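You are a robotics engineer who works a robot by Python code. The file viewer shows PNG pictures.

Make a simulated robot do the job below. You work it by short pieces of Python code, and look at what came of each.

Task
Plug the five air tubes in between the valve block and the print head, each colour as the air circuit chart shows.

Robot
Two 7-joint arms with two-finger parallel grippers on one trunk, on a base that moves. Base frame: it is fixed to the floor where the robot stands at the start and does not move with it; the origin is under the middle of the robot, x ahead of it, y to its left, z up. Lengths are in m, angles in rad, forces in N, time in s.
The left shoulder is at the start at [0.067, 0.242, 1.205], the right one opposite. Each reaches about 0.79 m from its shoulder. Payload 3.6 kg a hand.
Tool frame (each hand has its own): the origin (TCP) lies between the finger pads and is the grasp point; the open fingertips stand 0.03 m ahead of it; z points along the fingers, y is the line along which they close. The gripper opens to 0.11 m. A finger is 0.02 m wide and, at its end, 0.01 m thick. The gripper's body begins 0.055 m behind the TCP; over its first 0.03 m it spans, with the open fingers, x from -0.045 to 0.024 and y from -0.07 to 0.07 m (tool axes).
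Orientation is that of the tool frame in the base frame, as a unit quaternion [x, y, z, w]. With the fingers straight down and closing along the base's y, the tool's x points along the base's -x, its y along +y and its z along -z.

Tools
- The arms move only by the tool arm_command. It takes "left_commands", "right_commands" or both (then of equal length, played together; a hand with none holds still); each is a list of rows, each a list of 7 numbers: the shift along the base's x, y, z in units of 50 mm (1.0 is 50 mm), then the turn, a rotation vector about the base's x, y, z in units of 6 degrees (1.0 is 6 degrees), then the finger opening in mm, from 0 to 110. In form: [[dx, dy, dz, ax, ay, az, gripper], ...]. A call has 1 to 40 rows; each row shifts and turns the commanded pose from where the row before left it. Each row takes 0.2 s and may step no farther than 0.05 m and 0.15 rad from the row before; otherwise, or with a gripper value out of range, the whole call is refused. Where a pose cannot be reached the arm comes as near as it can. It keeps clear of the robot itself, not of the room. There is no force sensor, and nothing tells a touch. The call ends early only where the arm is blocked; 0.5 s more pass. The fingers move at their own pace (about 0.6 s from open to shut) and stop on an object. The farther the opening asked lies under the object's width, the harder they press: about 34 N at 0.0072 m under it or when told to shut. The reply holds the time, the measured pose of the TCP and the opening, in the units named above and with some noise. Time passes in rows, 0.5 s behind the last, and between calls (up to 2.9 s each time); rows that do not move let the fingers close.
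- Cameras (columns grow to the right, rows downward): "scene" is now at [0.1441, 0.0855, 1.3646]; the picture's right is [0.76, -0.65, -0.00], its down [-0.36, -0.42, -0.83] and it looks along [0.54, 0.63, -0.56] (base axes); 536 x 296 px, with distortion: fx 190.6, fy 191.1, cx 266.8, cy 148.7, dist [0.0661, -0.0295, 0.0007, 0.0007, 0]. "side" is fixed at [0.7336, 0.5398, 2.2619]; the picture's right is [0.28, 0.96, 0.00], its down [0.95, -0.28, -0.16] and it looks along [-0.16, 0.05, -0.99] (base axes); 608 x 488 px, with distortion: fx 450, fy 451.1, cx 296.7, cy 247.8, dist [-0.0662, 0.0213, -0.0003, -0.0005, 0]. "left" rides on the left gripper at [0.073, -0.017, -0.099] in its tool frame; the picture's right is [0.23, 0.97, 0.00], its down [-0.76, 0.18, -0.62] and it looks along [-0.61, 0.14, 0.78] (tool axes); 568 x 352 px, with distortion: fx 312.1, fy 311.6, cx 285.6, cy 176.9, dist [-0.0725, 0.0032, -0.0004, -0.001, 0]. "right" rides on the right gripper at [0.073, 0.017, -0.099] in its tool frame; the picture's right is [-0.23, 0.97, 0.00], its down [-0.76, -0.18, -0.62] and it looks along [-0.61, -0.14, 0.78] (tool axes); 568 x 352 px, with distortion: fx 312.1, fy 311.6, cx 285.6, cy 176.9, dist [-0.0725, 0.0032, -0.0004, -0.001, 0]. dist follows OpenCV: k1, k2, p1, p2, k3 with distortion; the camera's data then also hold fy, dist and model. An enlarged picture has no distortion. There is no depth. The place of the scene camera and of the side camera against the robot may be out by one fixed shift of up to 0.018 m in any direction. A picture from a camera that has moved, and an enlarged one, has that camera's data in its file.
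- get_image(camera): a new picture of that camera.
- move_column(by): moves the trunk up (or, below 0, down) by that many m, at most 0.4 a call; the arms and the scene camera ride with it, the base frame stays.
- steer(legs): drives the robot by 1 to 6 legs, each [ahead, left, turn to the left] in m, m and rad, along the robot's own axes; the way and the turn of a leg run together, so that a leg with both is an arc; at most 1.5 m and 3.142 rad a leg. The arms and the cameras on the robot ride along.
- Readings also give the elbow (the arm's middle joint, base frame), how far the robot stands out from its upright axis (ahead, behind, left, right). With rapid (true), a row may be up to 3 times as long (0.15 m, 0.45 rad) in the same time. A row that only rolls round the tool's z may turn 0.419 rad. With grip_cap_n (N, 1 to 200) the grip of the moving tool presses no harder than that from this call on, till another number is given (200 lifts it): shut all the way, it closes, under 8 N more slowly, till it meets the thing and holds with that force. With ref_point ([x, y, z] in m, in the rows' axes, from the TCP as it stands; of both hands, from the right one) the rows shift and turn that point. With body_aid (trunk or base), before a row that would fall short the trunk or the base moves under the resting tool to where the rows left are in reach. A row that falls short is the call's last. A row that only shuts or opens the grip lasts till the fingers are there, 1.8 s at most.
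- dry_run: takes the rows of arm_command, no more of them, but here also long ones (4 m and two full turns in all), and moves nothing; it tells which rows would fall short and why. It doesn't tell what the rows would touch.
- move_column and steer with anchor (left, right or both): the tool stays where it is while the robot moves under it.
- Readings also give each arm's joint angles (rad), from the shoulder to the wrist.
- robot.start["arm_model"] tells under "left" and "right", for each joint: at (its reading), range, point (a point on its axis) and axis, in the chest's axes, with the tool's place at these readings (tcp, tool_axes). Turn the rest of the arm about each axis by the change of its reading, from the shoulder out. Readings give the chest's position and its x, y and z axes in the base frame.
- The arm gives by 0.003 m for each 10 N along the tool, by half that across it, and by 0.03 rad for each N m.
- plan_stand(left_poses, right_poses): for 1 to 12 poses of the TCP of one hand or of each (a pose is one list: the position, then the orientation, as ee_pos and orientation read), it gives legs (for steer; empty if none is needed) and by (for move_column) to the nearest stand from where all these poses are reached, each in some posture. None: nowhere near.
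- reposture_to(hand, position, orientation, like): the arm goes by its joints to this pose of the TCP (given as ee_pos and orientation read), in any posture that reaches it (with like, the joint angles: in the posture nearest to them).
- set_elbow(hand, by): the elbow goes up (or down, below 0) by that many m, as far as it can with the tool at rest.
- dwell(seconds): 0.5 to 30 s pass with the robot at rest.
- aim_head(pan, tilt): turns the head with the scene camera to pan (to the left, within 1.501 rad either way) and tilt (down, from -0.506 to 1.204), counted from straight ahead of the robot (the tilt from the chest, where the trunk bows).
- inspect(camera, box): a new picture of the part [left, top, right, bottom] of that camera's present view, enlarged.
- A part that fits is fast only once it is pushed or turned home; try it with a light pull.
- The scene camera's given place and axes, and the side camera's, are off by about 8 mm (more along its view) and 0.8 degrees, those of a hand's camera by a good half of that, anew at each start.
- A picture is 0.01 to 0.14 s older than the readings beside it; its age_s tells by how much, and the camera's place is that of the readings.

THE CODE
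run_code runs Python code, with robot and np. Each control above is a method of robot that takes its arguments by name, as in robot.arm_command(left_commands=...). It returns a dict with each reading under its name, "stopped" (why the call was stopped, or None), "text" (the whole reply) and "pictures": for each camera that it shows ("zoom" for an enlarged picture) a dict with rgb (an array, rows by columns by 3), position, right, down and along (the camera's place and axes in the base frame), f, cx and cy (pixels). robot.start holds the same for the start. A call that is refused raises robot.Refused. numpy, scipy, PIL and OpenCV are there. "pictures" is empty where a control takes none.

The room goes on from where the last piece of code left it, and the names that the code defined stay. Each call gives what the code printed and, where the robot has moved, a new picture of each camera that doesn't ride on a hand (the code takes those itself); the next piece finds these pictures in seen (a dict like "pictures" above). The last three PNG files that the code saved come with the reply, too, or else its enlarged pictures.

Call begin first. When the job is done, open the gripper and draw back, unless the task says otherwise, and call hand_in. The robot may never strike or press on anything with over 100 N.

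Request:
begin()

```text
The code runs in /workdir/runs/start0.
time_s: 0.0
left_ee_pos: [0.1788, 0.5785, 1.3457]
left_orientation: [0.0, 1.0, -0.001, 0.0]
left_grip_width: 0.11
left_joint angles: [2.525, 0.173, 1.098, 1.461, -0.113, 2.347, 0.311]
left_elbow: [0.2632, 0.3211, 1.4359]
right_ee_pos: [0.4516, -0.133, 1.3084]
right_orientation: [0.0, 1.0, 0.0, 0.0]
right_grip_width: 0.11
right_joint angles: [2.525, 0.431, -1.84, 1.403, -1.669, 2.257, -3.002]
right_elbow: [0.2755, -0.3489, 1.4151]
trunk travel left (down, up): [-0.32, 0.443]
robot x, y, heading: [0.0004, -0.002, -0.0]
stands out: [0.506, 0.323, 0.65, 0.42]
chest position: [0.0478, -0.0002, 1.207]
chest axes: [[0.9915, 0.0, -0.1303], [0.0, 1.0, -0.0001], [0.1303, 0.0001, 0.9915]]
head pan, tilt: [0.862, 0.588]
at 0 s; pictures: scene, side
```

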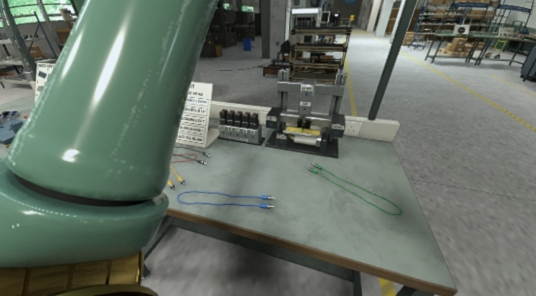

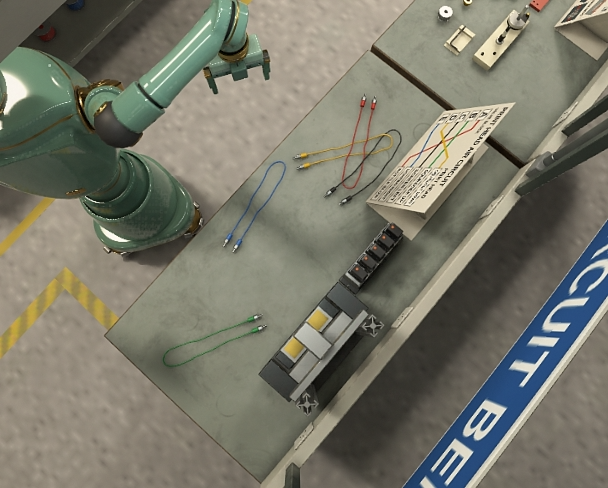

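```python
from PIL import Image
import cv2, json
print(robot.start.keys())
print(robot.start['arm_model'])
def save(p,name,scale=1):
    im=Image.fromarray(np.asarray(p['rgb']).astype(np.uint8))
    if scale!=1: im=im.resize((int(im.width*scale),int(im.height*scale)),Image.LANCZOS)
    im.save(name)
r=robot.inspect(camera='side',box=[355,90,525,250]); save(r['pictures']['zoom'],'a.png'); print({k:v for k,v in r['pictures']['zoom'].items() if k!='rgb'}, r['pictures']['zoom']['rgb'].shape)
r=robot.inspect(camera='scene',box=[170,70,350,170]); save(r['pictures']['zoom'],'b.png')
r=robot.inspect(camera='side',box=[240,210,420,420]); save(r['pictures']['zoom'],'c.png')
print(r['text'])
```

```text
dict_keys(['stopped', 'text', 'time_s', 'left_ee_pos', 'left_orientation', 'left_grip_width', 'left_joint angles', 'left_elbow', 'right_ee_pos', 'right_orientation', 'right_grip_width', 'right_joint angles', 'right_elbow', 'trunk travel left (down, up)', 'robot x, y, heading', 'stands out', 'chest position', 'chest axes', 'head pan, tilt', 'pictures', 'arm_model'])
{'left': {'at': [2.52584, 0.17226, 1.09764, 1.46102, -0.1138, 2.34712, 0.31119], 'range': [[-1.15192, 2.96706], [-0.40143, 2.56563], [-2.56563, 2.56563], [0.03491, 2.51327], [-2.86234, 2.86234], [-2.86234, 2.86234], [-3.00197, 3.00197]], 'point': [[0.0194, 0.1735, 0.0002], [0.0194, 0.2416, 0.0002], [0.0727, 0.2576, 0.0755], [0.1835, 0.3206, 0.2553], [0.165, 0.4049, 0.299], [0.0876, 0.5792, 0.3432], [0.0948, 0.5792, 0.2886]], 'axis': [[0.0, -1.0, -0.0001], [-0.8166, -0.0001, 0.5773], [-0.5687, -0.1714, -0.8045], [-0.6817, -0.449, 0.5776], [0.3951, -0.8905, -0.2258], [-0.3283, -0.8243, 0.4612], [-0.1303, -0.0002, 0.9915]], 'slides': [False, False, False, False, False, False, False], 'tcp': [0.1124, 0.5793, 0.1548], 'tool_axes':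 [[-0.9915, 0.0003, -0.1303], [0.0003, 1.0, 0.0002], [0.1303, 0.0002, -0.9915]]}, 'right': {'at': [2.52497, 0.43179, -1.8394, 1.40412, -1.66906, 2.25636, -3.00144], 'range': [[-1.15192, 2.96706], [-0.40143, 2.56563], [-2.56563, 2.56563], [0.03491, 2.51327], [-2.86234, 2.86234], [-2.86234, 2.86234], [-3.00197, 3.00197]], 'point': [[0.0194, -0.1738, 0.0002], [0.0194, -0.2418, 0.0002], [0.0686, -0.281, 0.0696], [0.1963, -0.3469, 0.2365], [0.2581, -0.29, 0.2843], [0.362, -0.1345, 0.3424], [0.3692, -0.1345, 0.2879]], 'axis': [[0.0, -1.0, -0.0001], [0.8161, 0.0001, -0.5779], [0.5249, -0.4186, 0.7411], [-0.7227, 0.2409, 0.6479], [0.5306, 0.794, 0.2966], [-0.0549, 0.8576, -0.5113], [0.1304, 0.0004, -0.9915]], 'slides': [False, False, False, False, False, False, False], 'tcp': [0.3868, -0.1344, 0.154], 'tool_axes': [[-0.9915, -0.0001, -0.1304], [-0.0002, 1.0, 0.0004], [0.1304, 0.0004, -0.9915]]}}
{'position': array([0.7336, 0.5398, 2.2619]), 'right': array([0.2787, 0.9604, 0.    ]), 'down': array([ 0.9477, -0.2751, -0.162 ]), 'along': array([-0.1556,  0.0452, -0.9868]), 'f': 1339.8, 'cx': -131.1, 'cy': 479.7, 'age_s': 0.066} (486, 608, 3)
2.29 times; it has an f, cx and cy of its own
at 0 s; pictures: a.png, b.png, c.png
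```

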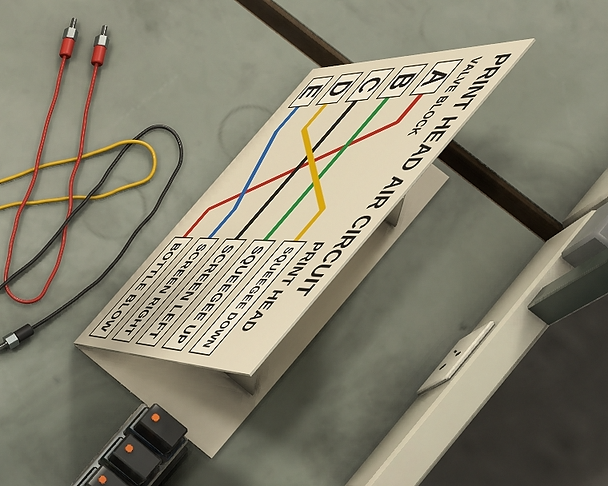

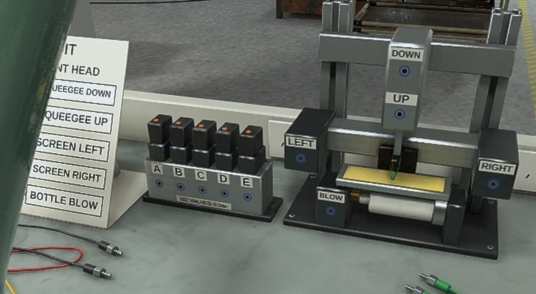

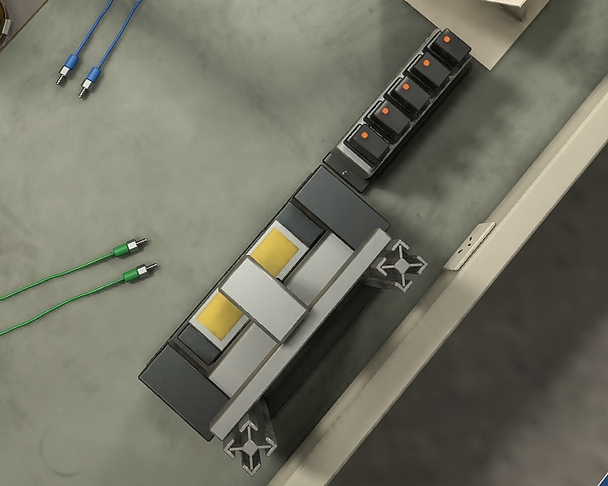

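```python
from scipy.spatial.transform import Rotation as Rot
P0=robot.start['pictures']
for k,v in P0.items(): print(k,{a:b for a,b in v.items() if a!='rgb'})
def K_of(p):
    return np.array([[p['f'],0,p['cx']],[0,p.get('fy',p['f']),p['cy']],[0,0,1.]])
def Rc(p): return np.array([p['right'],p['down'],p['along']],float).T
def ray(p,uv):
    d=np.array(p.get('dist',[0,0,0,0,0]) if p.get('dist',None) is not None else [0]*5,float)
    x=cv2.undistortPoints(np.array([[uv]],float),K_of(p),d)[0,0]
    v=Rc(p)@np.array([x[0],x[1],1.]); return np.array(p['position'],float),v/np.linalg.norm(v)
def proj(p,X):
    X=np.atleast_2d(np.array(X,float))
    d=np.array(p.get('dist',[0,0,0,0,0]) if p.get('dist',None) is not None else [0]*5,float)
    Xc=(X-np.array(p['position']))@Rc(p)
    uv,_=cv2.projectPoints(Xc,np.zeros(3),np.zeros(3),K_of(p),d)
    return uv[:,0,:]
def onz(p,uv,z):
    o,v=ray(p,uv); return o+v*(z-o[2])/v[2]
def tri(obs):
    A=np.zeros((3,3));b=np.zeros(3)
    rs=[ray(p,uv) for p,uv in obs]
    for o,v in rs:
        M=np.eye(3)-np.outer(v,v);A+=M;b+=M@o
    X=np.linalg.solve(A,b)
    return X,[float(np.linalg.norm((np.eye(3)-np.outer(v,v))@(X-o))) for o,v in rs]
np.set_printoptions(precision=4,suppress=True,linewidth=160)
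sc,sd=P0['scene'],P0['side']
print(tri([(sc,(457,291)),(sd,(105,336))]))
print(tri([(sc,(274,198)),(sd,(236,252))]))
print(tri([(sc,(274,207)),(sd,(224,247))]))
print(tri([(sc,(401,213)),(sd,(165,360))]))
save(sc,'a.png',2);save(sd,'b.png',2)
```

```text
scene {'position': array([0.1441, 0.0855, 1.3646]), 'right': array([ 7.591e-01, -6.510e-01, -3.000e-04]), 'down': array([-0.3619, -0.4217, -0.8314]), 'along': array([ 0.5411,  0.6312, -0.5557]), 'f': 190.6, 'cx': 266.8, 'cy': 148.7, 'fy': 191.1, 'dist': array([ 0.0661, -0.0295,  0.0007,  0.0007,  0.    ]), 'model': 'radial', 'age_s': 0.03}
right {'position': array([ 0.3779, -0.117 ,  1.4081]), 'right': array([2.278e-01, 9.737e-01, 4.000e-04]), 'down': array([ 0.7619, -0.1785,  0.6227]), 'along': array([ 0.6063, -0.1416, -0.7825]), 'f': 312.1, 'cx': 285.6, 'cy': 176.9, 'fy': 311.6, 'dist': array([-0.0725,  0.0032, -0.0004, -0.001 ,  0.    ]), 'model': 'radial', 'age_s': 0.029}
left {'position': array([0.1068, 0.5627, 1.4435]), 'right': array([-0.2272,  0.9738,  0.001 ]), 'down': array([0.7616, 0.177 , 0.6234]), 'along': array([ 0.6068,  0.1424, -0.7819]), 'f': 312.1, 'cx': 285.6, 'cy': 176.9, 'fy': 311.6, 'dist': array([-0.0725,  0.0032, -0.0004, -0.001 ,  0.    ]), 'model': 'radial', 'age_s': 0.026}
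side {'position': array([0.7336, 0.5398, 2.2619]), 'right': array([0.2787, 0.9604, 0.    ]), 'down': array([ 0.9477, -0.2751, -0.162 ]), 'along': array([-0.1556,  0.0452, -0.9868]), 'f': 450.0, 'cx': 296.7, 'cy': 247.8, 'fy': 451.1, 'dist': array([-0.0662,  0.0213, -0.0003, -0.0005,  0.    ]), 'model': 'radial', 'age_s': 0.066}
(array([ 0.6101, -0.0528,  0.8344]), [0.0013446516269222065, 0.00134465162692218])
(array([0.4671, 0.4179, 0.8472]), [0.0037186199833735144, 0.003718619983373496])
(array([0.4404, 0.3866, 0.85  ]), [0.005224177583423678, 0.005224177583423769])
(array([0.7337, 0.1161, 0.8466]), [0.0001257288456716196, 0.00012572884567169928])
at 0 s; pictures: a.png, b.png
```

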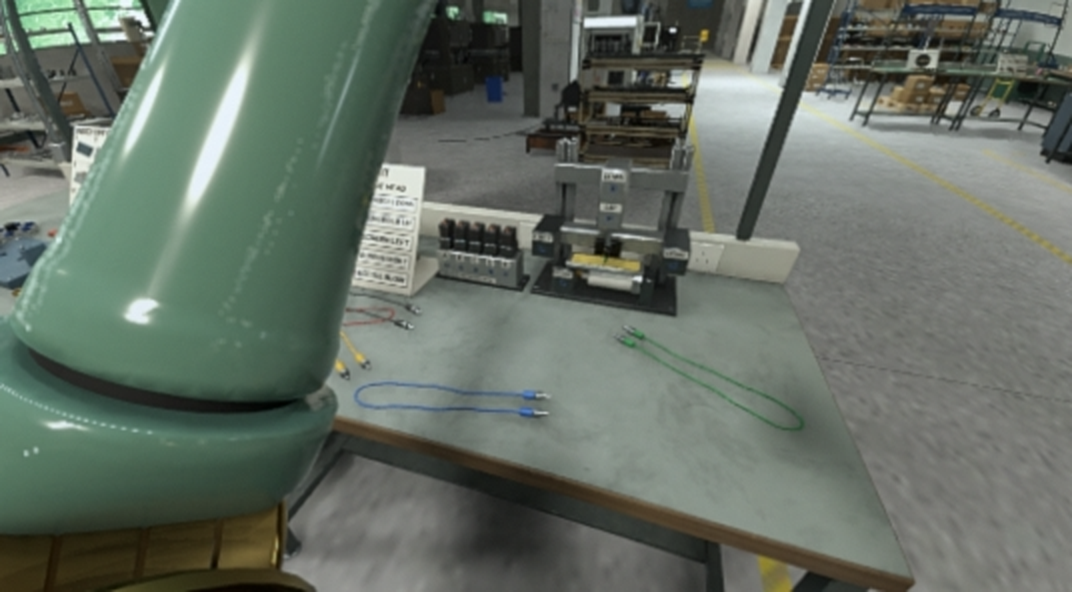

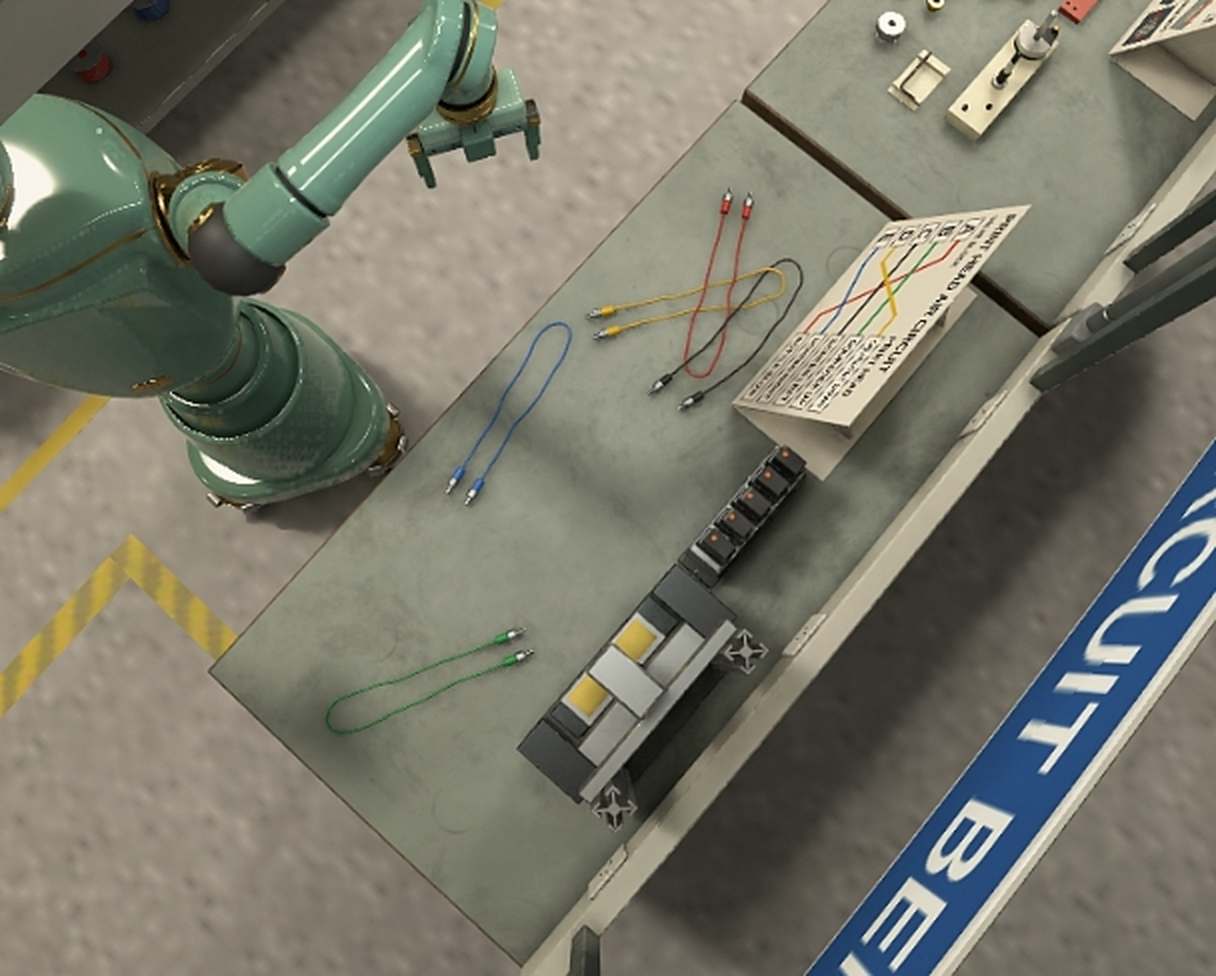

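```python
pts={'corner_r':(105,336),'corner_l':(369,50),'back_r':(260,482),'blue1':(227,241),'blue2':(237,246),'green1':(254,318),'green2':(259,329),'yel1':(301,157),'yel2':(304,166),'red1':(363,102),'red2':(374,104),'blk1':(331,191),'blk2':(346,200),'ph_r':(259,374),'ph_l':(337,283),'vb_r':(340,279),'chart':(367,204)}
for k,v in pts.items(): print(k,onz(sd,v,0.84))
a=onz(sd,pts['corner_r'],0.84);b=onz(sd,pts['corner_l'],0.84)
d=b-a;print(np.degrees(np.arctan2(d[1],d[0]))-90,np.linalg.norm(d))
for k in ['left','right']: save(P0[k],k+'.png',1.5)
```

```text
corner_r [ 0.6108 -0.0519  0.84  ]
corner_l [-0.0924  1.0435  0.84  ]
back_r [1.1607 0.3015 0.84  ]
blue1 [0.4257 0.3959 0.84  ]
blue2 [0.4504 0.4227 0.84  ]
green1 [0.6854 0.4147 0.84  ]
green2 [0.7225 0.4207 0.84  ]
yel1 [0.2207 0.7036 0.84  ]
yel2 [0.2535 0.7044 0.84  ]
red1 [0.0897 0.9623 0.84  ]
red2 [0.107  0.9963 0.84  ]
blk1 [0.3601 0.7652 0.84  ]
blk2 [0.4028 0.8035 0.84  ]
ph_r [0.8542 0.3841 0.84  ]
ph_l [0.6531 0.696  0.84  ]
vb_r [0.6437 0.7089 0.84  ]
chart [0.4346 0.8654 0.84  ]
32.69941637331762 1.3016040673426499
at 0 s; pictures: left.png, right.png
```

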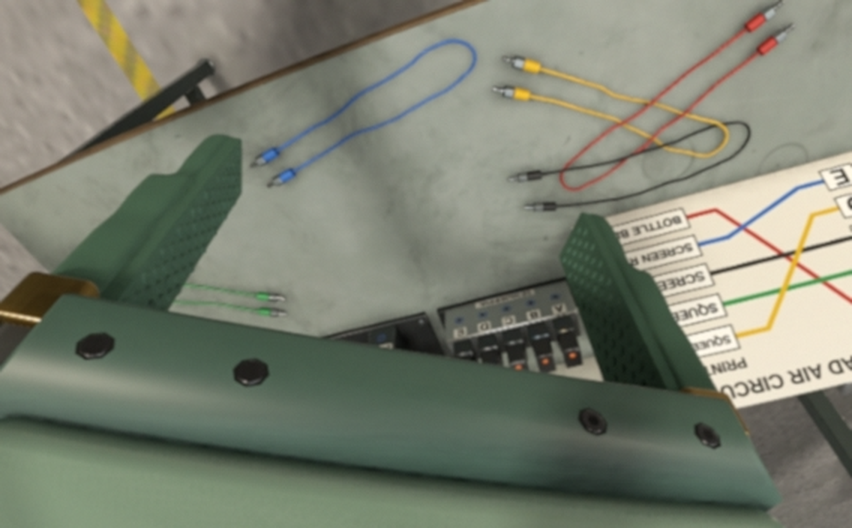

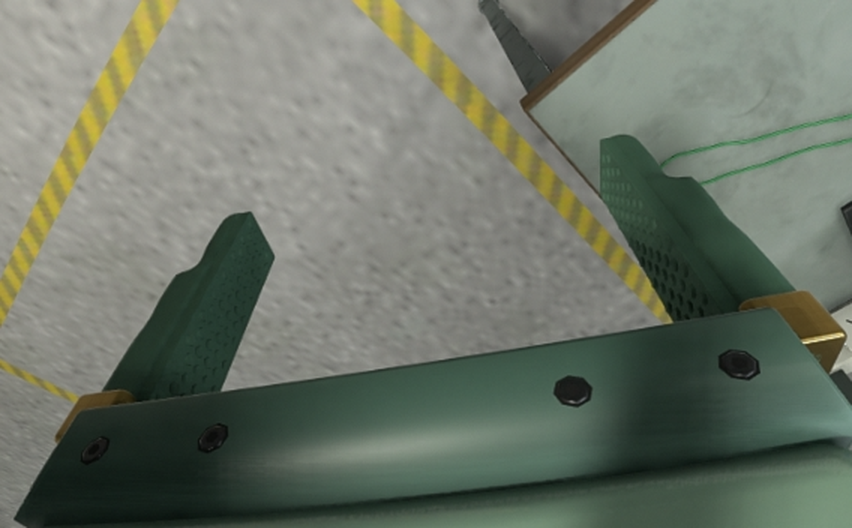

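```python
print(onz(sd,(203,215),0.05),onz(sd,(110,252),0.05))
TH=np.radians(32.7)
RT=Rot.from_euler('z',TH).as_matrix()
def W(x): return np.asarray(x,float)@RT.T   # table -> world
def T(x): return np.asarray(x,float)@RT     # world -> table
for k,v in pts.items(): print(k,T(onz(sd,v,0.84)))
r=robot.steer(legs=[[0,0,TH],[0.0,0.2,0]])
print(r['text'])
r=robot.aim_head(pan=0,tilt=0.6)
print(r['text'])
```

```text
[0.0918 0.2329 0.05  ] [ 0.1439 -0.266   0.05  ]
corner_r [ 0.4859 -0.3736  0.84  ]
corner_l [0.486 0.928 0.84 ]
back_r [ 1.1396 -0.3734  0.84  ]
blue1 [0.5722 0.1032 0.84  ]
blue2 [0.6074 0.1123 0.84  ]
green1 [ 0.8009 -0.0213  0.84  ]
green2 [ 0.8352 -0.0363  0.84  ]
yel1 [0.5659 0.4729 0.84  ]
yel2 [0.5938 0.4558 0.84  ]
red1 [0.5954 0.7613 0.84  ]
red2 [0.6282 0.7806 0.84  ]
blk1 [0.7165 0.4494 0.84  ]
blk2 [0.773  0.4585 0.84  ]
ph_r [ 0.9263 -0.1383  0.84  ]
ph_l [0.9256 0.2329 0.84  ]
vb_r [0.9246 0.2488 0.84  ]
chart [0.8333 0.4935 0.84  ]
time_s: 3.5
left_ee_pos: [-0.2663, 0.753, 1.346]
left_orientation: [-0.279, 0.96, 0.001, -0.001]
left_grip_width: 0.11
left_joint angles: [2.525, 0.173, 1.098, 1.461, -0.113, 2.347, 0.311]
left_elbow: [-0.059, 0.5798, 1.4371]
right_ee_pos: [0.3473, 0.2954, 1.3099]
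right_orientation: [-0.28, 0.96, 0.001, 0.0]
right_grip_width: 0.11
right_joint angles: [2.525, 0.433, -1.84, 1.403, -1.67, 2.257, -3.002]
right_elbow: [0.3093, 0.0215, 1.4146]
trunk travel left (down, up): [-0.32, 0.443]
robot x, y, heading: [-0.104, 0.1659, 0.569]
stands out: [0.506, 0.317, 0.648, 0.422]
chest position: [-0.0664, 0.1913, 1.2059]
chest axes: [[0.8362, 0.5327, -0.1303], [-0.5371, 0.8435, 0.0014], [0.1107, 0.0689, 0.9915]]
head pan, tilt: [0.862, 0.588]
time_s: 5.1
left_ee_pos: [-0.2667, 0.7525, 1.345]
left_orientation: [-0.279, 0.96, 0.0, -0.001]
left_grip_width: 0.11
left_joint angles: [2.525, 0.173, 1.098, 1.461, -0.113, 2.347, 0.311]
left_elbow: [-0.059, 0.5798, 1.4371]
right_ee_pos: [0.3472, 0.2971, 1.3079]
right_orientation: [-0.28, 0.96, 0.0, 0.0]
right_grip_width: 0.11
right_joint angles: [2.525, 0.433, -1.84, 1.403, -1.669, 2.257, -3.002]
right_elbow: [0.3093, 0.0215, 1.4146]
trunk travel left (down, up): [-0.32, 0.443]
robot x, y, heading: [-0.1039, 0.1656, 0.569]
stands out: [0.506, 0.317, 0.65, 0.42]
chest position: [-0.0663, 0.1937, 1.2051]
chest axes: [[0.8362, 0.5327, -0.1303], [-0.5373, 0.8434, -0.0001], [0.1099, 0.0701, 0.9915]]
head pan, tilt: [0.002, 0.6]
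at 5 s; pictures: scene, side
```

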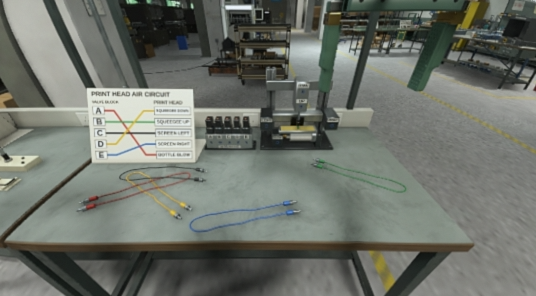

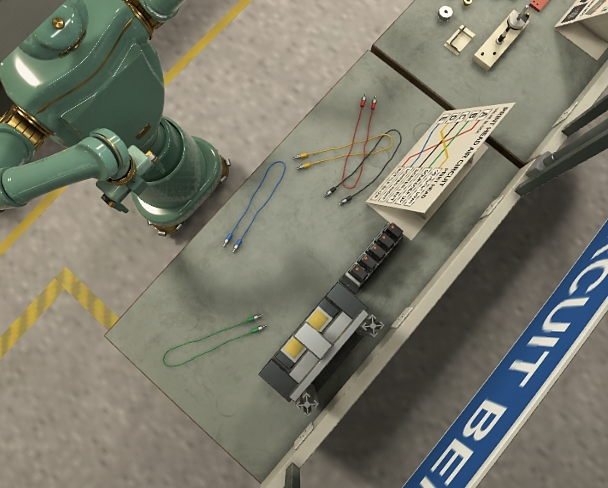

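```python
r=robot.inspect(camera='scene',box=[80,80,210,170]); save(r['pictures']['zoom'],'a.png',1.5)
r=robot.inspect(camera='scene',box=[198,70,348,160]); Z1=r['pictures']['zoom']; save(Z1,'b.png',2)
r=robot.inspect(camera='side',box=[290,90,420,215]); save(r['pictures']['zoom'],'c.png',1.5)
```

```text
at 5 s; pictures: a.png, b.png, c.png
```

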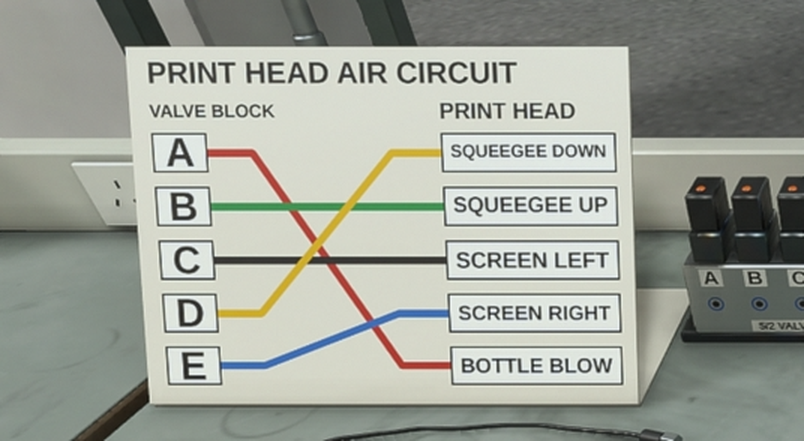

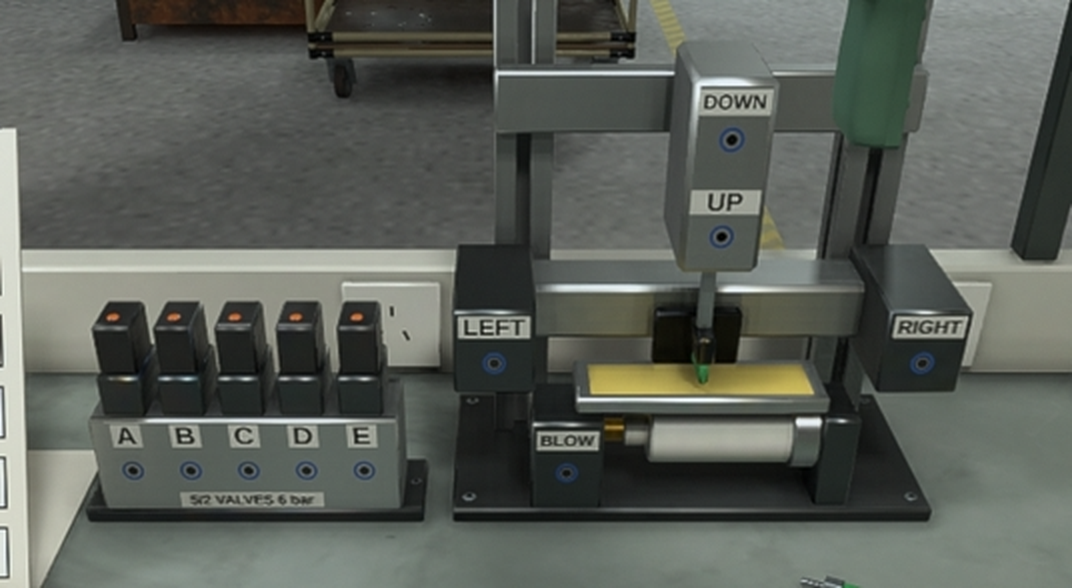

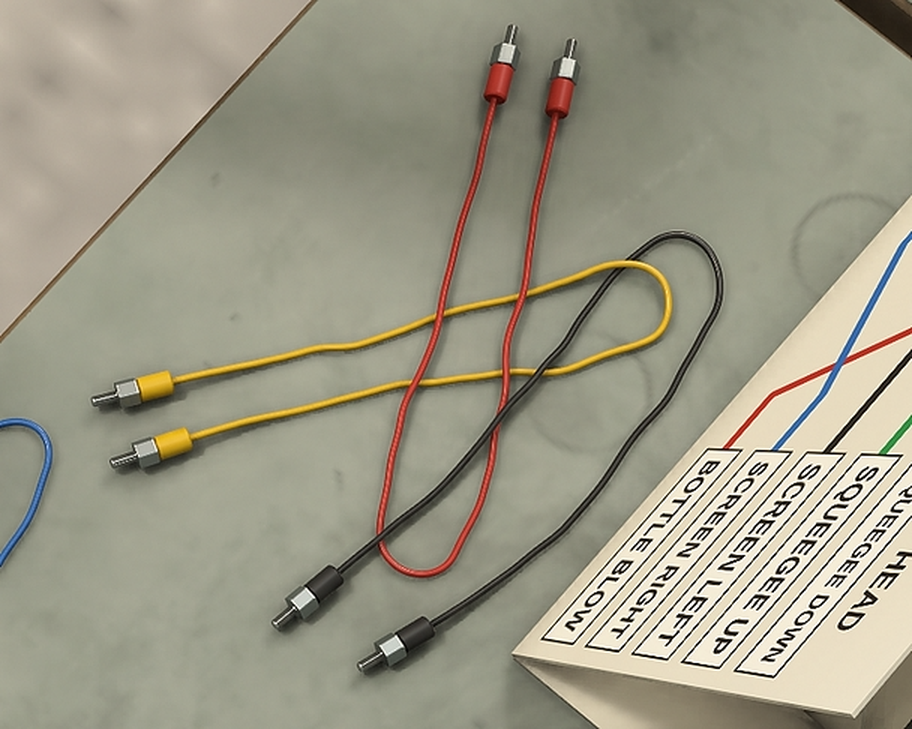

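```python
ports_px={'A':(133,470),'B':(190,470),'C':(248,470),'D':(306,470),'E':(364,470),'LEFT':(494,363),'BLOW':(566,472),'UP':(721,236),'DOWN':(732,140),'RIGHT':(922,363)}
def onu(p,uv,u):
    o,v=ray(p,uv);o=T(o);v=T(v); return o+v*(u-o[0])/v[0]
print(T(onz(Z1,(90/2,520/2),0.84)),T(onz(Z1,(424/2,520/2),0.84)),T(onz(Z1,(455/2,520/2),0.84)),T(onz(Z1,(930/2,520/2),0.84)))
for k,v in ports_px.items(): print(k,onu(Z1,(v[0]/2,v[1]/2),0.945))
AM=robot.start['arm_model']
def fk_chest(h,q,all=False):
    m=AM[h];R=np.eye(3);t=np.zeros(3);ax=[];pt=[]
    for i in range(7):
        a=np.array(m['axis'][i]);a=a/np.linalg.norm(a);p=np.array(m['point'][i])
        ax.append(R@a);pt.append(R@p+t)
        Ri=Rot.from_rotvec(a*(q[i]-m['at'][i])).as_matrix()
        t=R@(p-Ri@p)+t;R=R@Ri
    pos=R@np.array(m['tcp'])+t;Rt=R@np.array(m['tool_axes']).T
    return (pos,Rt,np.array(ax),np.array(pt)) if all else (pos,Rt)
S=robot.dwell(seconds=0.5)
Cp=np.array(S['chest position']);CR=np.array(S['chest axes']).T
for h in ['left','right']:
    p,R=fk_chest(h,S[h+'_joint angles']);print(Cp+CR@p,S[h+'_ee_pos'],Rot.from_matrix(CR@R).as_quat(),S[h+'_orientation'])
print(T(Cp))
def toolR(yaw,tilt,flip=False):
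    # table frame; fingers lean toward heading yaw (deg) by tilt (deg); camera on the leading side unless flip
    y=np.radians(yaw);f=np.radians(tilt)
    d=np.array([np.cos(y),np.sin(y),0]);up=np.array([0,0,1.])
    z=d*np.sin(f)-up*np.cos(f);x=d*np.cos(f)+up*np.sin(f)
    if flip:x=-x
    return np.array([x,np.cross(z,x),z]).T
def pose7(p,R): return list(map(float,W(p)))+list(map(float,Rot.from_matrix(RT@R).as_quat()))
for h,ps in [('left',[[0.89,0.43,0.9],[0.89,0.28,0.9],[0.89,0.15,0.9]]),('right',[[0.89,0.15,0.9],[0.89,-0.11,0.98],[0.89,0.05,1.14],[0.89,0.21,0.98]])]:
    r=robot.plan_stand(**{h+'_poses':[pose7(p,toolR(0,45)) for p in ps]});print(r['text'])
```

```text
[0.9377 0.4938 0.84  ] [0.9373 0.2502 0.84  ] [0.9372 0.2276 0.84  ] [ 0.9366 -0.1189  0.84  ]
A [0.945  0.4579 0.8785]
B [0.945  0.4171 0.8785]
C [0.945  0.3755 0.8784]
D [0.945  0.3339 0.8784]
E [0.945  0.2923 0.8783]
LEFT [0.945  0.199  0.9643]
BLOW [0.945  0.1474 0.8765]
UP [0.945  0.0541 1.055 ]
DOWN [0.945  0.0536 1.1168]
RIGHT [ 0.945  -0.0917  0.9641]
[-0.2666  0.7533  1.3435] [-0.2667, 0.7525, 1.345] [-0.2796  0.9601 -0.0002 -0.    ] [-0.279, 0.96, 0.0, -0.001]
[0.3467 0.2968 1.3076] [0.3472, 0.2971, 1.3079] [-0.279   0.9603  0.0007 -0.0004] [-0.28, 0.96, 0.0, 0.0]
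[0.0488 0.1989 1.2051]
legs: [[0.225, -0.075, 0.0]]
by: -0.1
legs: [[0.225, 0.075, 0.0]]
by: -0.1
at 6 s; pictures: scene, side
```

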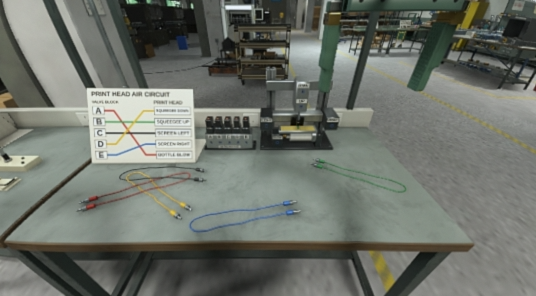

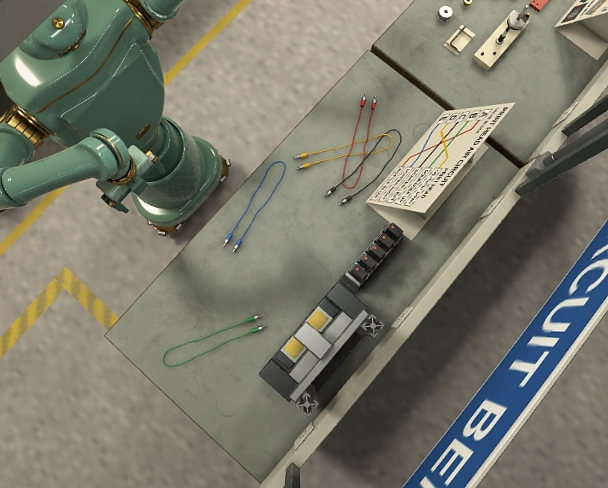

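```python
from scipy.optimize import least_squares
def chestT(S): return T(S['chest position']),RT.T@np.array(S['chest axes']).T
def ik(h,p,R,ch,q0,w0=0.0):
    Cp,CR=ch;pc=CR.T@(np.array(p)-Cp);Rc_=CR.T@R
    lim=np.array(AM[h]['range']);mid=lim.mean(1);half=(lim[:,1]-lim[:,0])/2
    q=np.clip(np.array(q0,float),lim[:,0]+.01,lim[:,1]-.01)
    for it in range(120):
        pos,Rt,ax,pt=fk_chest(h,q,True)
        e=np.r_[pc-pos,0.2*Rot.from_matrix(Rc_@Rt.T).as_rotvec()]
        J=np.r_[np.cross(ax,pos-pt).T,0.2*ax.T]
        Jp=J.T@np.linalg.inv(J@J.T+1e-4*np.eye(6))
        dq=Jp@e
        if it<90: dq+=(np.eye(7)-Jp@J)@(-w0*((q-mid)/half)**3)
        n=np.abs(dq).max()
        if n>0.4:dq*=0.4/n
        q=np.clip(q+dq,lim[:,0]+.005,lim[:,1]-.005)
        if np.linalg.norm(e)<2e-4 and (w0==0 or it>90):break
    marg=np.minimum(q-lim[:,0],lim[:,1]-q).min()
    return q,np.linalg.norm(e),marg,Cp+CR@pt[3],Cp+CR@pt[5]
rng=np.random.default_rng(0)
def iks(h,p,R,ch,n=12):
    lim=np.array(AM[h]['range']);out=[]
    for i in range(n):
        q,e,m,el,wr=ik(h,p,R,ch,rng.uniform(lim[:,0],lim[:,1])*0.8,0.2)
        if e<1e-3 and not any(np.abs(q-o[0]).max()<0.3 for o in out):out.append((q,m,el,wr))
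    return sorted(out,key=lambda o:-o[1])
ch=chestT(S);ch=(ch[0]+[0.25,0,-0.05],ch[1])
for h,p in [('left',[0.89,0.45,0.9]),('left',[0.89,0.15,0.9]),('right',[0.89,0.29,0.9]),('right',[0.89,-0.09,0.98]),('right',[0.89,0.05,1.14])]:
    print(h,p)
    for o in iks(h,p,toolR(0,45),ch):print('  ',o[0].round(2),round(o[1],2),o[2].round(2),o[3].round(2))
```

```text
left [0.89, 0.45, 0.9]
   [ 1.19  0.77 -1.21  1.64  0.94 -1.25 -1.83] 0.87 [0.54 0.64 1.04] [0.76 0.45 1.03]
   [ 0.67 -0.1   0.14  1.64  2.58  1.65 -0.64] 0.28 [0.5  0.41 0.9 ] [0.76 0.45 1.03]
   [ 1.46  0.81 -1.6   1.64 -2.78  1.1   0.87] 0.08 [0.55 0.64 1.09] [0.76 0.45 1.03]
   [-1.12  2.56  0.67  1.64  0.88 -0.7  -1.21] 0.0 [0.58 0.6  1.22] [0.76 0.45 1.03]
left [0.89, 0.15, 0.9]
   [ 1.31 -0.04 -1.36  1.13  0.84 -1.52 -1.47] 0.36 [0.61 0.4  1.04] [0.76 0.15 1.03]
   [ 1.72 -0.09 -2.04  1.13 -2.55  1.18  1.29] 0.31 [0.63 0.38 1.14] [0.76 0.15 1.03]
   [ 0.89 -0.34 -0.55  1.13  2.37  1.55  0.2 ] 0.07 [0.54 0.32 0.96] [0.76 0.15 1.03]
right [0.89, 0.29, 0.9]
   [ 1.32 -0.21 -1.35  0.92  0.8  -1.46 -1.51] 0.2 [0.6  0.05 1.05] [0.76 0.29 1.03]
   [ 1.68 -0.25 -2.04  0.92 -2.48  1.17  1.22] 0.15 [0.61 0.06 1.13] [0.76 0.29 1.03]
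right [0.89, -0.09, 0.98]
   [ 1.33  0.87 -1.17  1.69  1.16 -1.34 -1.92] 0.83 [ 0.53 -0.26  1.08] [ 0.76 -0.09  1.11]
   [ 1.63  0.91 -1.59  1.69 -2.58  1.16  0.68] 0.28 [ 0.53 -0.27  1.14] [ 0.76 -0.09  1.11]
   [ 0.84 -0.12  0.26  1.69  2.42  1.93 -0.9 ] 0.28 [ 0.54 -0.01  0.94] [ 0.76 -0.09  1.11]
   [-0.92  2.45  0.65  1.69 -2.32  0.67  1.25] 0.11 [ 0.55 -0.23  1.26] [ 0.76 -0.09  1.11]
right [0.89, 0.05, 1.14]
   [ 1.76  0.52 -1.26  1.58  1.51 -1.79 -1.6 ] 0.92 [ 0.6  -0.17  1.18] [0.76 0.05 1.27]
   [ 2.13  0.53 -1.8   1.58 -2.3   1.39  0.75] 0.56 [ 0.58 -0.18  1.26] [0.76 0.05 1.27]
at 6 s; pictures: none, as the robot has not moved
```

```python
def upd(r):
    global S
    if 'left_ee_pos' in r: S=r
    if r.get('stopped'): print('STOPPED:',r['stopped'])
    return r
def cur(h,s=None):
    s=s or S
    return T(s[h+'_ee_pos']),RT.T@Rot.from_quat(s[h+'_orientation']).as_matrix()
def repost(h,p,R,like=None):
    P=pose7(p,R);kw={}
    if like is not None: kw['like']=[float(x) for x in like]
    r=upd(robot.reposture_to(hand=h,position=P[:3],orientation=P[3:],**kw))
    print(h,cur(h)[0],np.round(S[h+'_joint angles'],2));return r
QN=np.array([1.2,0.8,-1.2,1.7,1.0,-1.3,-1.9])
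ch=chestT(S)
for h,p in [('right',[0.50,-0.08,1.2]),('left',[0.50,0.48,1.2])]:
    q,e,m,el,wr=ik(h,p,toolR(0,45),ch,QN,0.1);print(q,e,m,el)
    try: repost(h,p,toolR(0,45),q)
    except robot.Refused as ex: print('refused',ex)
print(S['text'])
```

```text
[ 1.7731  1.107  -1.1693  2.1862  1.7766 -1.8664 -1.5289] 4.5120280416982965e-07 0.32708151267086905 [ 0.2286 -0.3106  1.2258]
right [ 0.5004 -0.0812  1.1999] [ 1.76  1.11 -1.17  2.19  1.76 -1.86 -1.53]
[ 1.7658  1.1239 -1.1592  2.1913  1.78   -1.8671 -1.5346] 4.6391081153425884e-07 0.32199119166880497 [0.2277 0.7097 1.2246]
left [0.4993 0.4788 1.1997] [ 1.78  1.12 -1.17  2.19  1.78 -1.87 -1.53]
time_s: 19.7
left_ee_pos: [0.1615, 0.6726, 1.1997]
left_orientation: [0.887, 0.26, 0.367, -0.108]
left_grip_width: 0.11
left_joint angles: [1.784, 1.124, -1.173, 2.194, 1.784, -1.868, -1.529]
left_elbow: [-0.1905, 0.7209, 1.2251]
right_ee_pos: [0.4651, 0.2034, 1.1992]
right_orientation: [0.887, 0.259, 0.368, -0.107]
right_grip_width: 0.11
right_joint angles: [1.754, 1.101, -1.143, 2.187, 1.782, -1.888, -1.52]
right_elbow: [0.3603, -0.1357, 1.2232]
trunk travel left (down, up): [-0.32, 0.443]
robot x, y, heading: [-0.1039, 0.1656, 0.569]
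stands out: [0.529, 0.317, 0.582, 0.579]
chest position: [-0.0669, 0.1932, 1.2037]
chest axes: [[0.836, 0.5325, -0.1324], [-0.5373, 0.8434, 0.0], [0.1117, 0.0711, 0.9912]]
head pan, tilt: [0.002, 0.6]
at 20 s; pictures: scene, side
```

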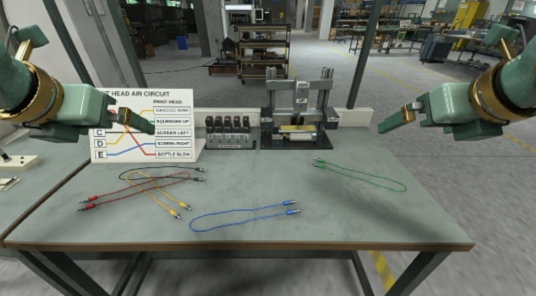

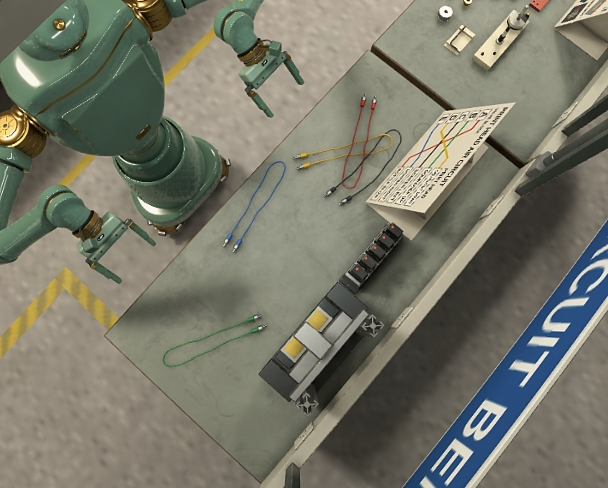

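```python
r=upd(robot.steer(legs=[[0.24,0,0]]));print(r['text'])
r=upd(robot.aim_head(pan=0,tilt=0.65))
r=robot.get_image(camera='left');print(r.keys());print(r['text']);save(r['pictures']['left'],'a.png',1.5)
r=robot.get_image(camera='right');save(r['pictures']['right'],'b.png',1.5)
```

```text
time_s: 23.2
left_ee_pos: [0.3668, 0.8016, 1.1997]
left_orientation: [0.887, 0.258, 0.367, -0.108]
left_grip_width: 0.11
left_joint angles: [1.784, 1.124, -1.173, 2.194, 1.785, -1.868, -1.529]
left_elbow: [0.0126, 0.8503, 1.2278]
right_ee_pos: [0.6677, 0.3296, 1.2003]
right_orientation: [0.888, 0.257, 0.368, -0.105]
right_grip_width: 0.11
right_joint angles: [1.754, 1.101, -1.143, 2.187, 1.782, -1.888, -1.52]
right_elbow: [0.5647, -0.0085, 1.2232]
trunk travel left (down, up): [-0.318, 0.445]
robot x, y, heading: [0.0932, 0.3003, 0.562]
stands out: [0.528, 0.313, 0.582, 0.579]
chest position: [0.1378, 0.3243, 1.2036]
chest axes: [[0.8376, 0.5301, -0.1316], [-0.5348, 0.845, 0.0], [0.1112, 0.0704, 0.9913]]
head pan, tilt: [0.002, 0.6]
dict_keys(['stopped', 'text', 'taken', 'pictures'])
taken
at 24 s; pictures: scene, side, a.png, b.png
```

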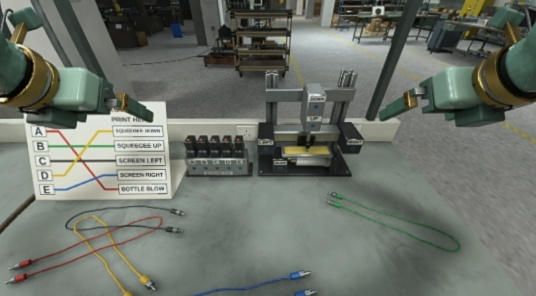

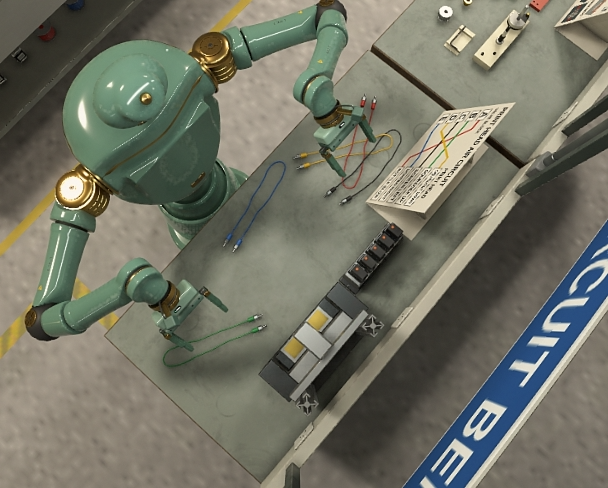

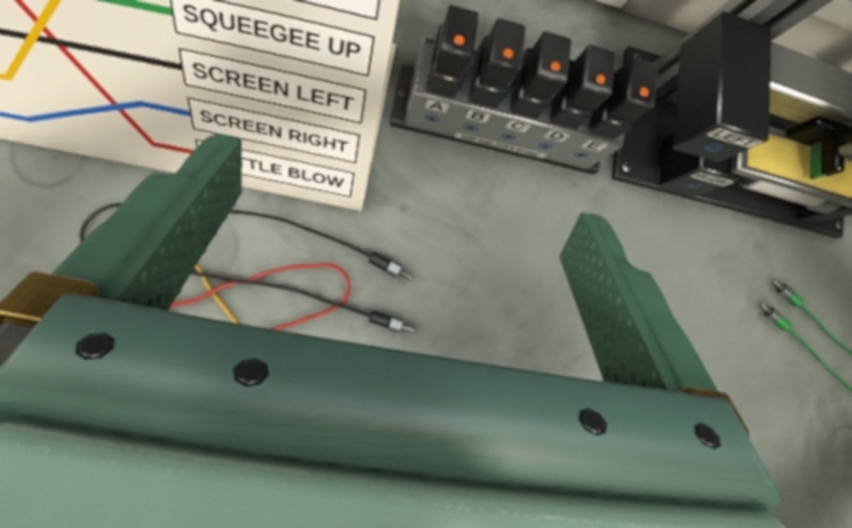

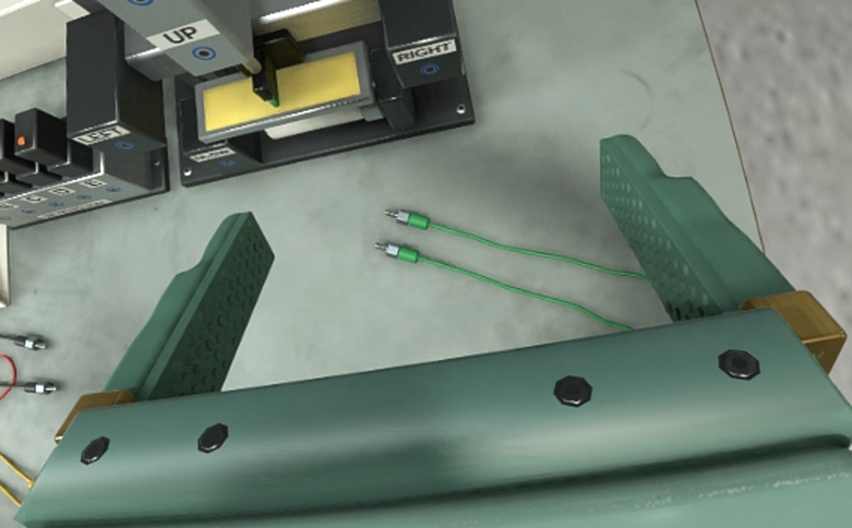

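```python
A=[];B=[];Q=[]
for i in range(6):
    r=upd(robot.dwell(seconds=0.5));A.append(np.r_[cur('left')[0],cur('right')[0]]);Q.append(r['right_orientation'])
    p=robot.get_image(camera='right')['pictures']['right'];B.append(np.r_[p['position'],p['along'],p['right']])
print(np.array(A),np.std(A,0));print(np.array(Q));print(np.array(B),np.std(B,0))
B=[]
for i in range(4):
    p=robot.get_image(camera='right')['pictures']['right'];B.append(np.r_[p['position'],p['along'],p['right']])
print(np.array(B))
B=[]
for i in range(3):
    p=robot.inspect(camera='right',box=[200,100,300,160])['pictures']['zoom'];B.append(np.r_[p['position'],p['along'],p['right'],p['f'],p['cx'],p['cy']])
print(np.array(B),p['rgb'].shape)
print(S['time_s'])
import time
```

```text
[[ 0.7429  0.4768  1.1997  0.7415 -0.0829  1.199 ]
 [ 0.7429  0.4768  1.1997  0.7415 -0.0829  1.199 ]
 [ 0.7429  0.4768  1.1997  0.7415 -0.0829  1.199 ]
 [ 0.7429  0.4768  1.1997  0.7415 -0.0829  1.199 ]
 [ 0.7429  0.4768  1.1997  0.7415 -0.0829  1.199 ]
 [ 0.7429  0.4768  1.1997  0.7415 -0.0829  1.199 ]] [0. 0. 0. 0. 0. 0.]
[[ 0.888  0.257  0.368 -0.105]
 [ 0.888  0.257  0.368 -0.105]
 [ 0.888  0.257  0.368 -0.105]
 [ 0.888  0.257  0.368 -0.105]
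 [ 0.888  0.257  0.368 -0.105]
 [ 0.888  0.257  0.368 -0.105]]
[[ 0.6632  0.3068  1.3207  0.0294  0.1861 -0.9821  0.3838 -0.9093 -0.1608]
 [ 0.6632  0.3068  1.3207  0.0295  0.1861 -0.9821  0.3838 -0.9093 -0.1608]
 [ 0.6632  0.3068  1.3207  0.0294  0.1861 -0.9821  0.3838 -0.9093 -0.1609]
 [ 0.6632  0.3068  1.3207  0.0294  0.1861 -0.9821  0.3838 -0.9093 -0.1608]
 [ 0.6632  0.3068  1.3207  0.0295  0.1861 -0.9821  0.3838 -0.9093 -0.1608]
 [ 0.6632  0.3068  1.3207  0.0295  0.1862 -0.982   0.3838 -0.9093 -0.1609]] [0. 0. 0. 0. 0. 0. 0. 0. 0.]
[[ 0.6632  0.3068  1.3207  0.0295  0.1862 -0.982   0.3838 -0.9093 -0.1609]
 [ 0.6632  0.3068  1.3207  0.0295  0.1862 -0.982   0.3838 -0.9093 -0.1609]
 [ 0.6632  0.3068  1.3207  0.0295  0.1862 -0.982   0.3838 -0.9093 -0.1609]
 [ 0.6632  0.3068  1.3207  0.0295  0.1862 -0.982   0.3838 -0.9093 -0.1609]]
[[   0.6632    0.3068    1.3207    0.0295    0.1862   -0.982     0.3838   -0.9093   -0.1609 1758.2     486.5     442.1   ]
 [   0.6632    0.3068    1.3207    0.0295    0.1862   -0.982     0.3838   -0.9093   -0.1609 1758.2     486.5     442.1   ]
 [   0.6632    0.3068    1.3207    0.0295    0.1862   -0.982     0.3838   -0.9093   -0.1609 1758.2     486.5     442.1   ]] (351, 568, 3)
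27.3
at 27 s; pictures: scene, side, 039_zoom.png, 040_zoom.png, 041_zoom.png
```

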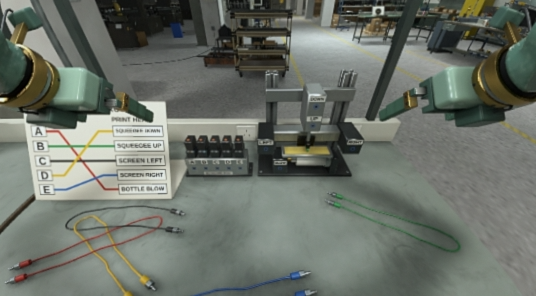

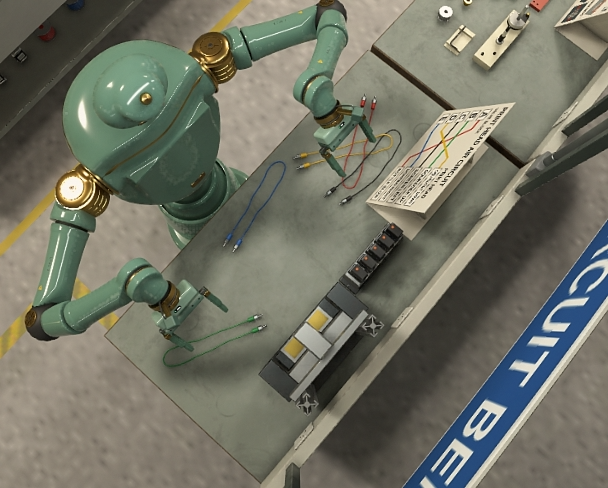

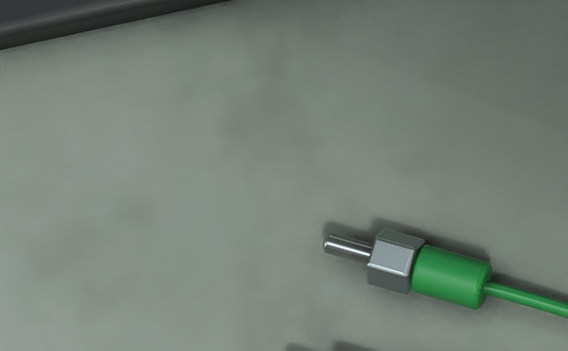

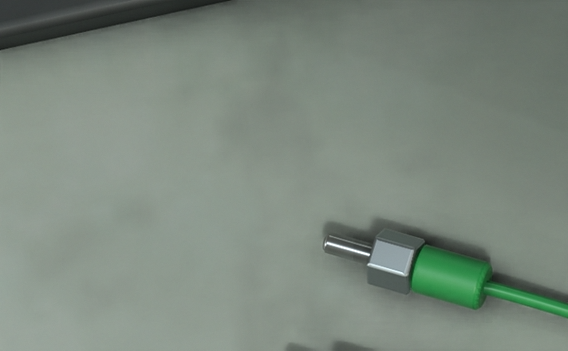

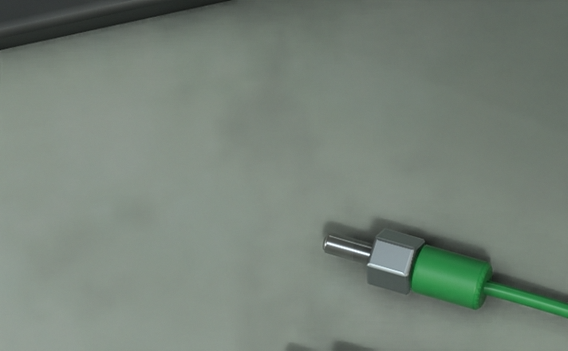

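```python
GR={'left':110.,'right':110.}
MOUNT={'left':[],'right':[]}
def campose(p): 
    R=Rc(p);U,_,Vt=np.linalg.svd(R);return T(p['position']),RT.T@(U@Vt)
def shot(h): return robot.get_image(camera=h)['pictures'][h]
def logmount(h):
    p=shot(h);c,R=campose(p);tp,tR=cur(h)
    MOUNT[h].append(np.r_[tR.T@(c-tp),Rot.from_matrix(tR.T@R).as_rotvec()]);return p
def rows_for(p0,R0,p1,R1,g,step=0.03,astep=0.1,n=None):
    dp=W(np.array(p1)-p0);rv=W(Rot.from_matrix(R1@R0.T).as_rotvec())
    if n is None:n=max(1,int(np.ceil(max(np.linalg.norm(dp)/step,np.linalg.norm(rv)/astep))))
    return [list(map(float,np.r_[dp/n/0.05,rv/n/np.radians(6),g]))]*n
def send(h,rows,**kw):
    for i in range(0,len(rows),40):
        r=upd(robot.arm_command(**{h+'_commands':rows[i:i+40]},**kw))
        if r.get('stopped'):break
    return r
def move(h,p,R=None,g=None,step=0.03,astep=0.1,quiet=False,**kw):
    p0,R0=cur(h)
    if R is None:R=R0
    if g is not None:GR[h]=float(g)
    r=send(h,rows_for(p0,R0,p,R,GR[h],step,astep),**kw)
    p1,R1=cur(h)
    if not quiet:print(h,'at',p1,'err mm',((p1-p)*1000).round(1),'deg',np.degrees(Rot.from_matrix(R1@R.T).as_rotvec()).round(2),'q',np.round(S[h+'_joint angles'],2),'w',S[h+'_grip_width'])
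    return r
logmount('left');logmount('right')
r=move('right',[0.80,0.05,1.06],toolR(0,80))
print(r['text'],r['pictures'].keys())
p=logmount('right');save(p,'a.png',1.5)
print(MOUNT)
```

```text
right at [0.7986 0.0446 1.0612] err mm [-1.4 -5.4  1.2] deg [-0.23  0.13  0.15] q [ 1.24  0.74 -1.44  2.17  0.31 -1.68 -1.14] w 0.11
time_s: 29.8
left_ee_pos: [0.3675, 0.8027, 1.1996]
left_orientation: [0.887, 0.258, 0.367, -0.108]
left_grip_width: 0.11
left_joint angles: [1.784, 1.124, -1.173, 2.194, 1.784, -1.868, -1.529]
left_elbow: [0.0126, 0.8503, 1.2278]
right_ee_pos: [0.6479, 0.469, 1.0612]
right_orientation: [0.735, 0.218, 0.616, -0.18]
right_grip_width: 0.11
right_joint angles: [1.241, 0.735, -1.435, 2.168, 0.312, -1.682, -1.136]
right_elbow: [0.5768, 0.0913, 1.0934]
right joints allow a turn about the tool's z of: [4.014, -2.793]
trunk travel left (down, up): [-0.318, 0.445]
robot x, y, heading: [0.0931, 0.3003, 0.562]
stands out: [0.588, 0.312, 0.582, 0.494]
chest position: [0.1375, 0.3235, 1.2037]
chest axes: [[0.8376, 0.53, -0.1325], [-0.5348, 0.845, -0.0001], [0.1119, 0.0709, 0.9912]]
head pan, tilt: [0.002, 0.649] dict_keys([])
{'left': [array([ 0.0737, -0.0181, -0.1001, -0.5674, -0.4507,  1.2849])], 'right': [array([ 0.0736,  0.0176, -0.0985, -0.4755, -0.6046,  1.7244]), array([ 0.0739,  0.0157, -0.0986, -0.4777, -0.5984,  1.7253])]}
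at 30 s; pictures: scene, side, a.png
```

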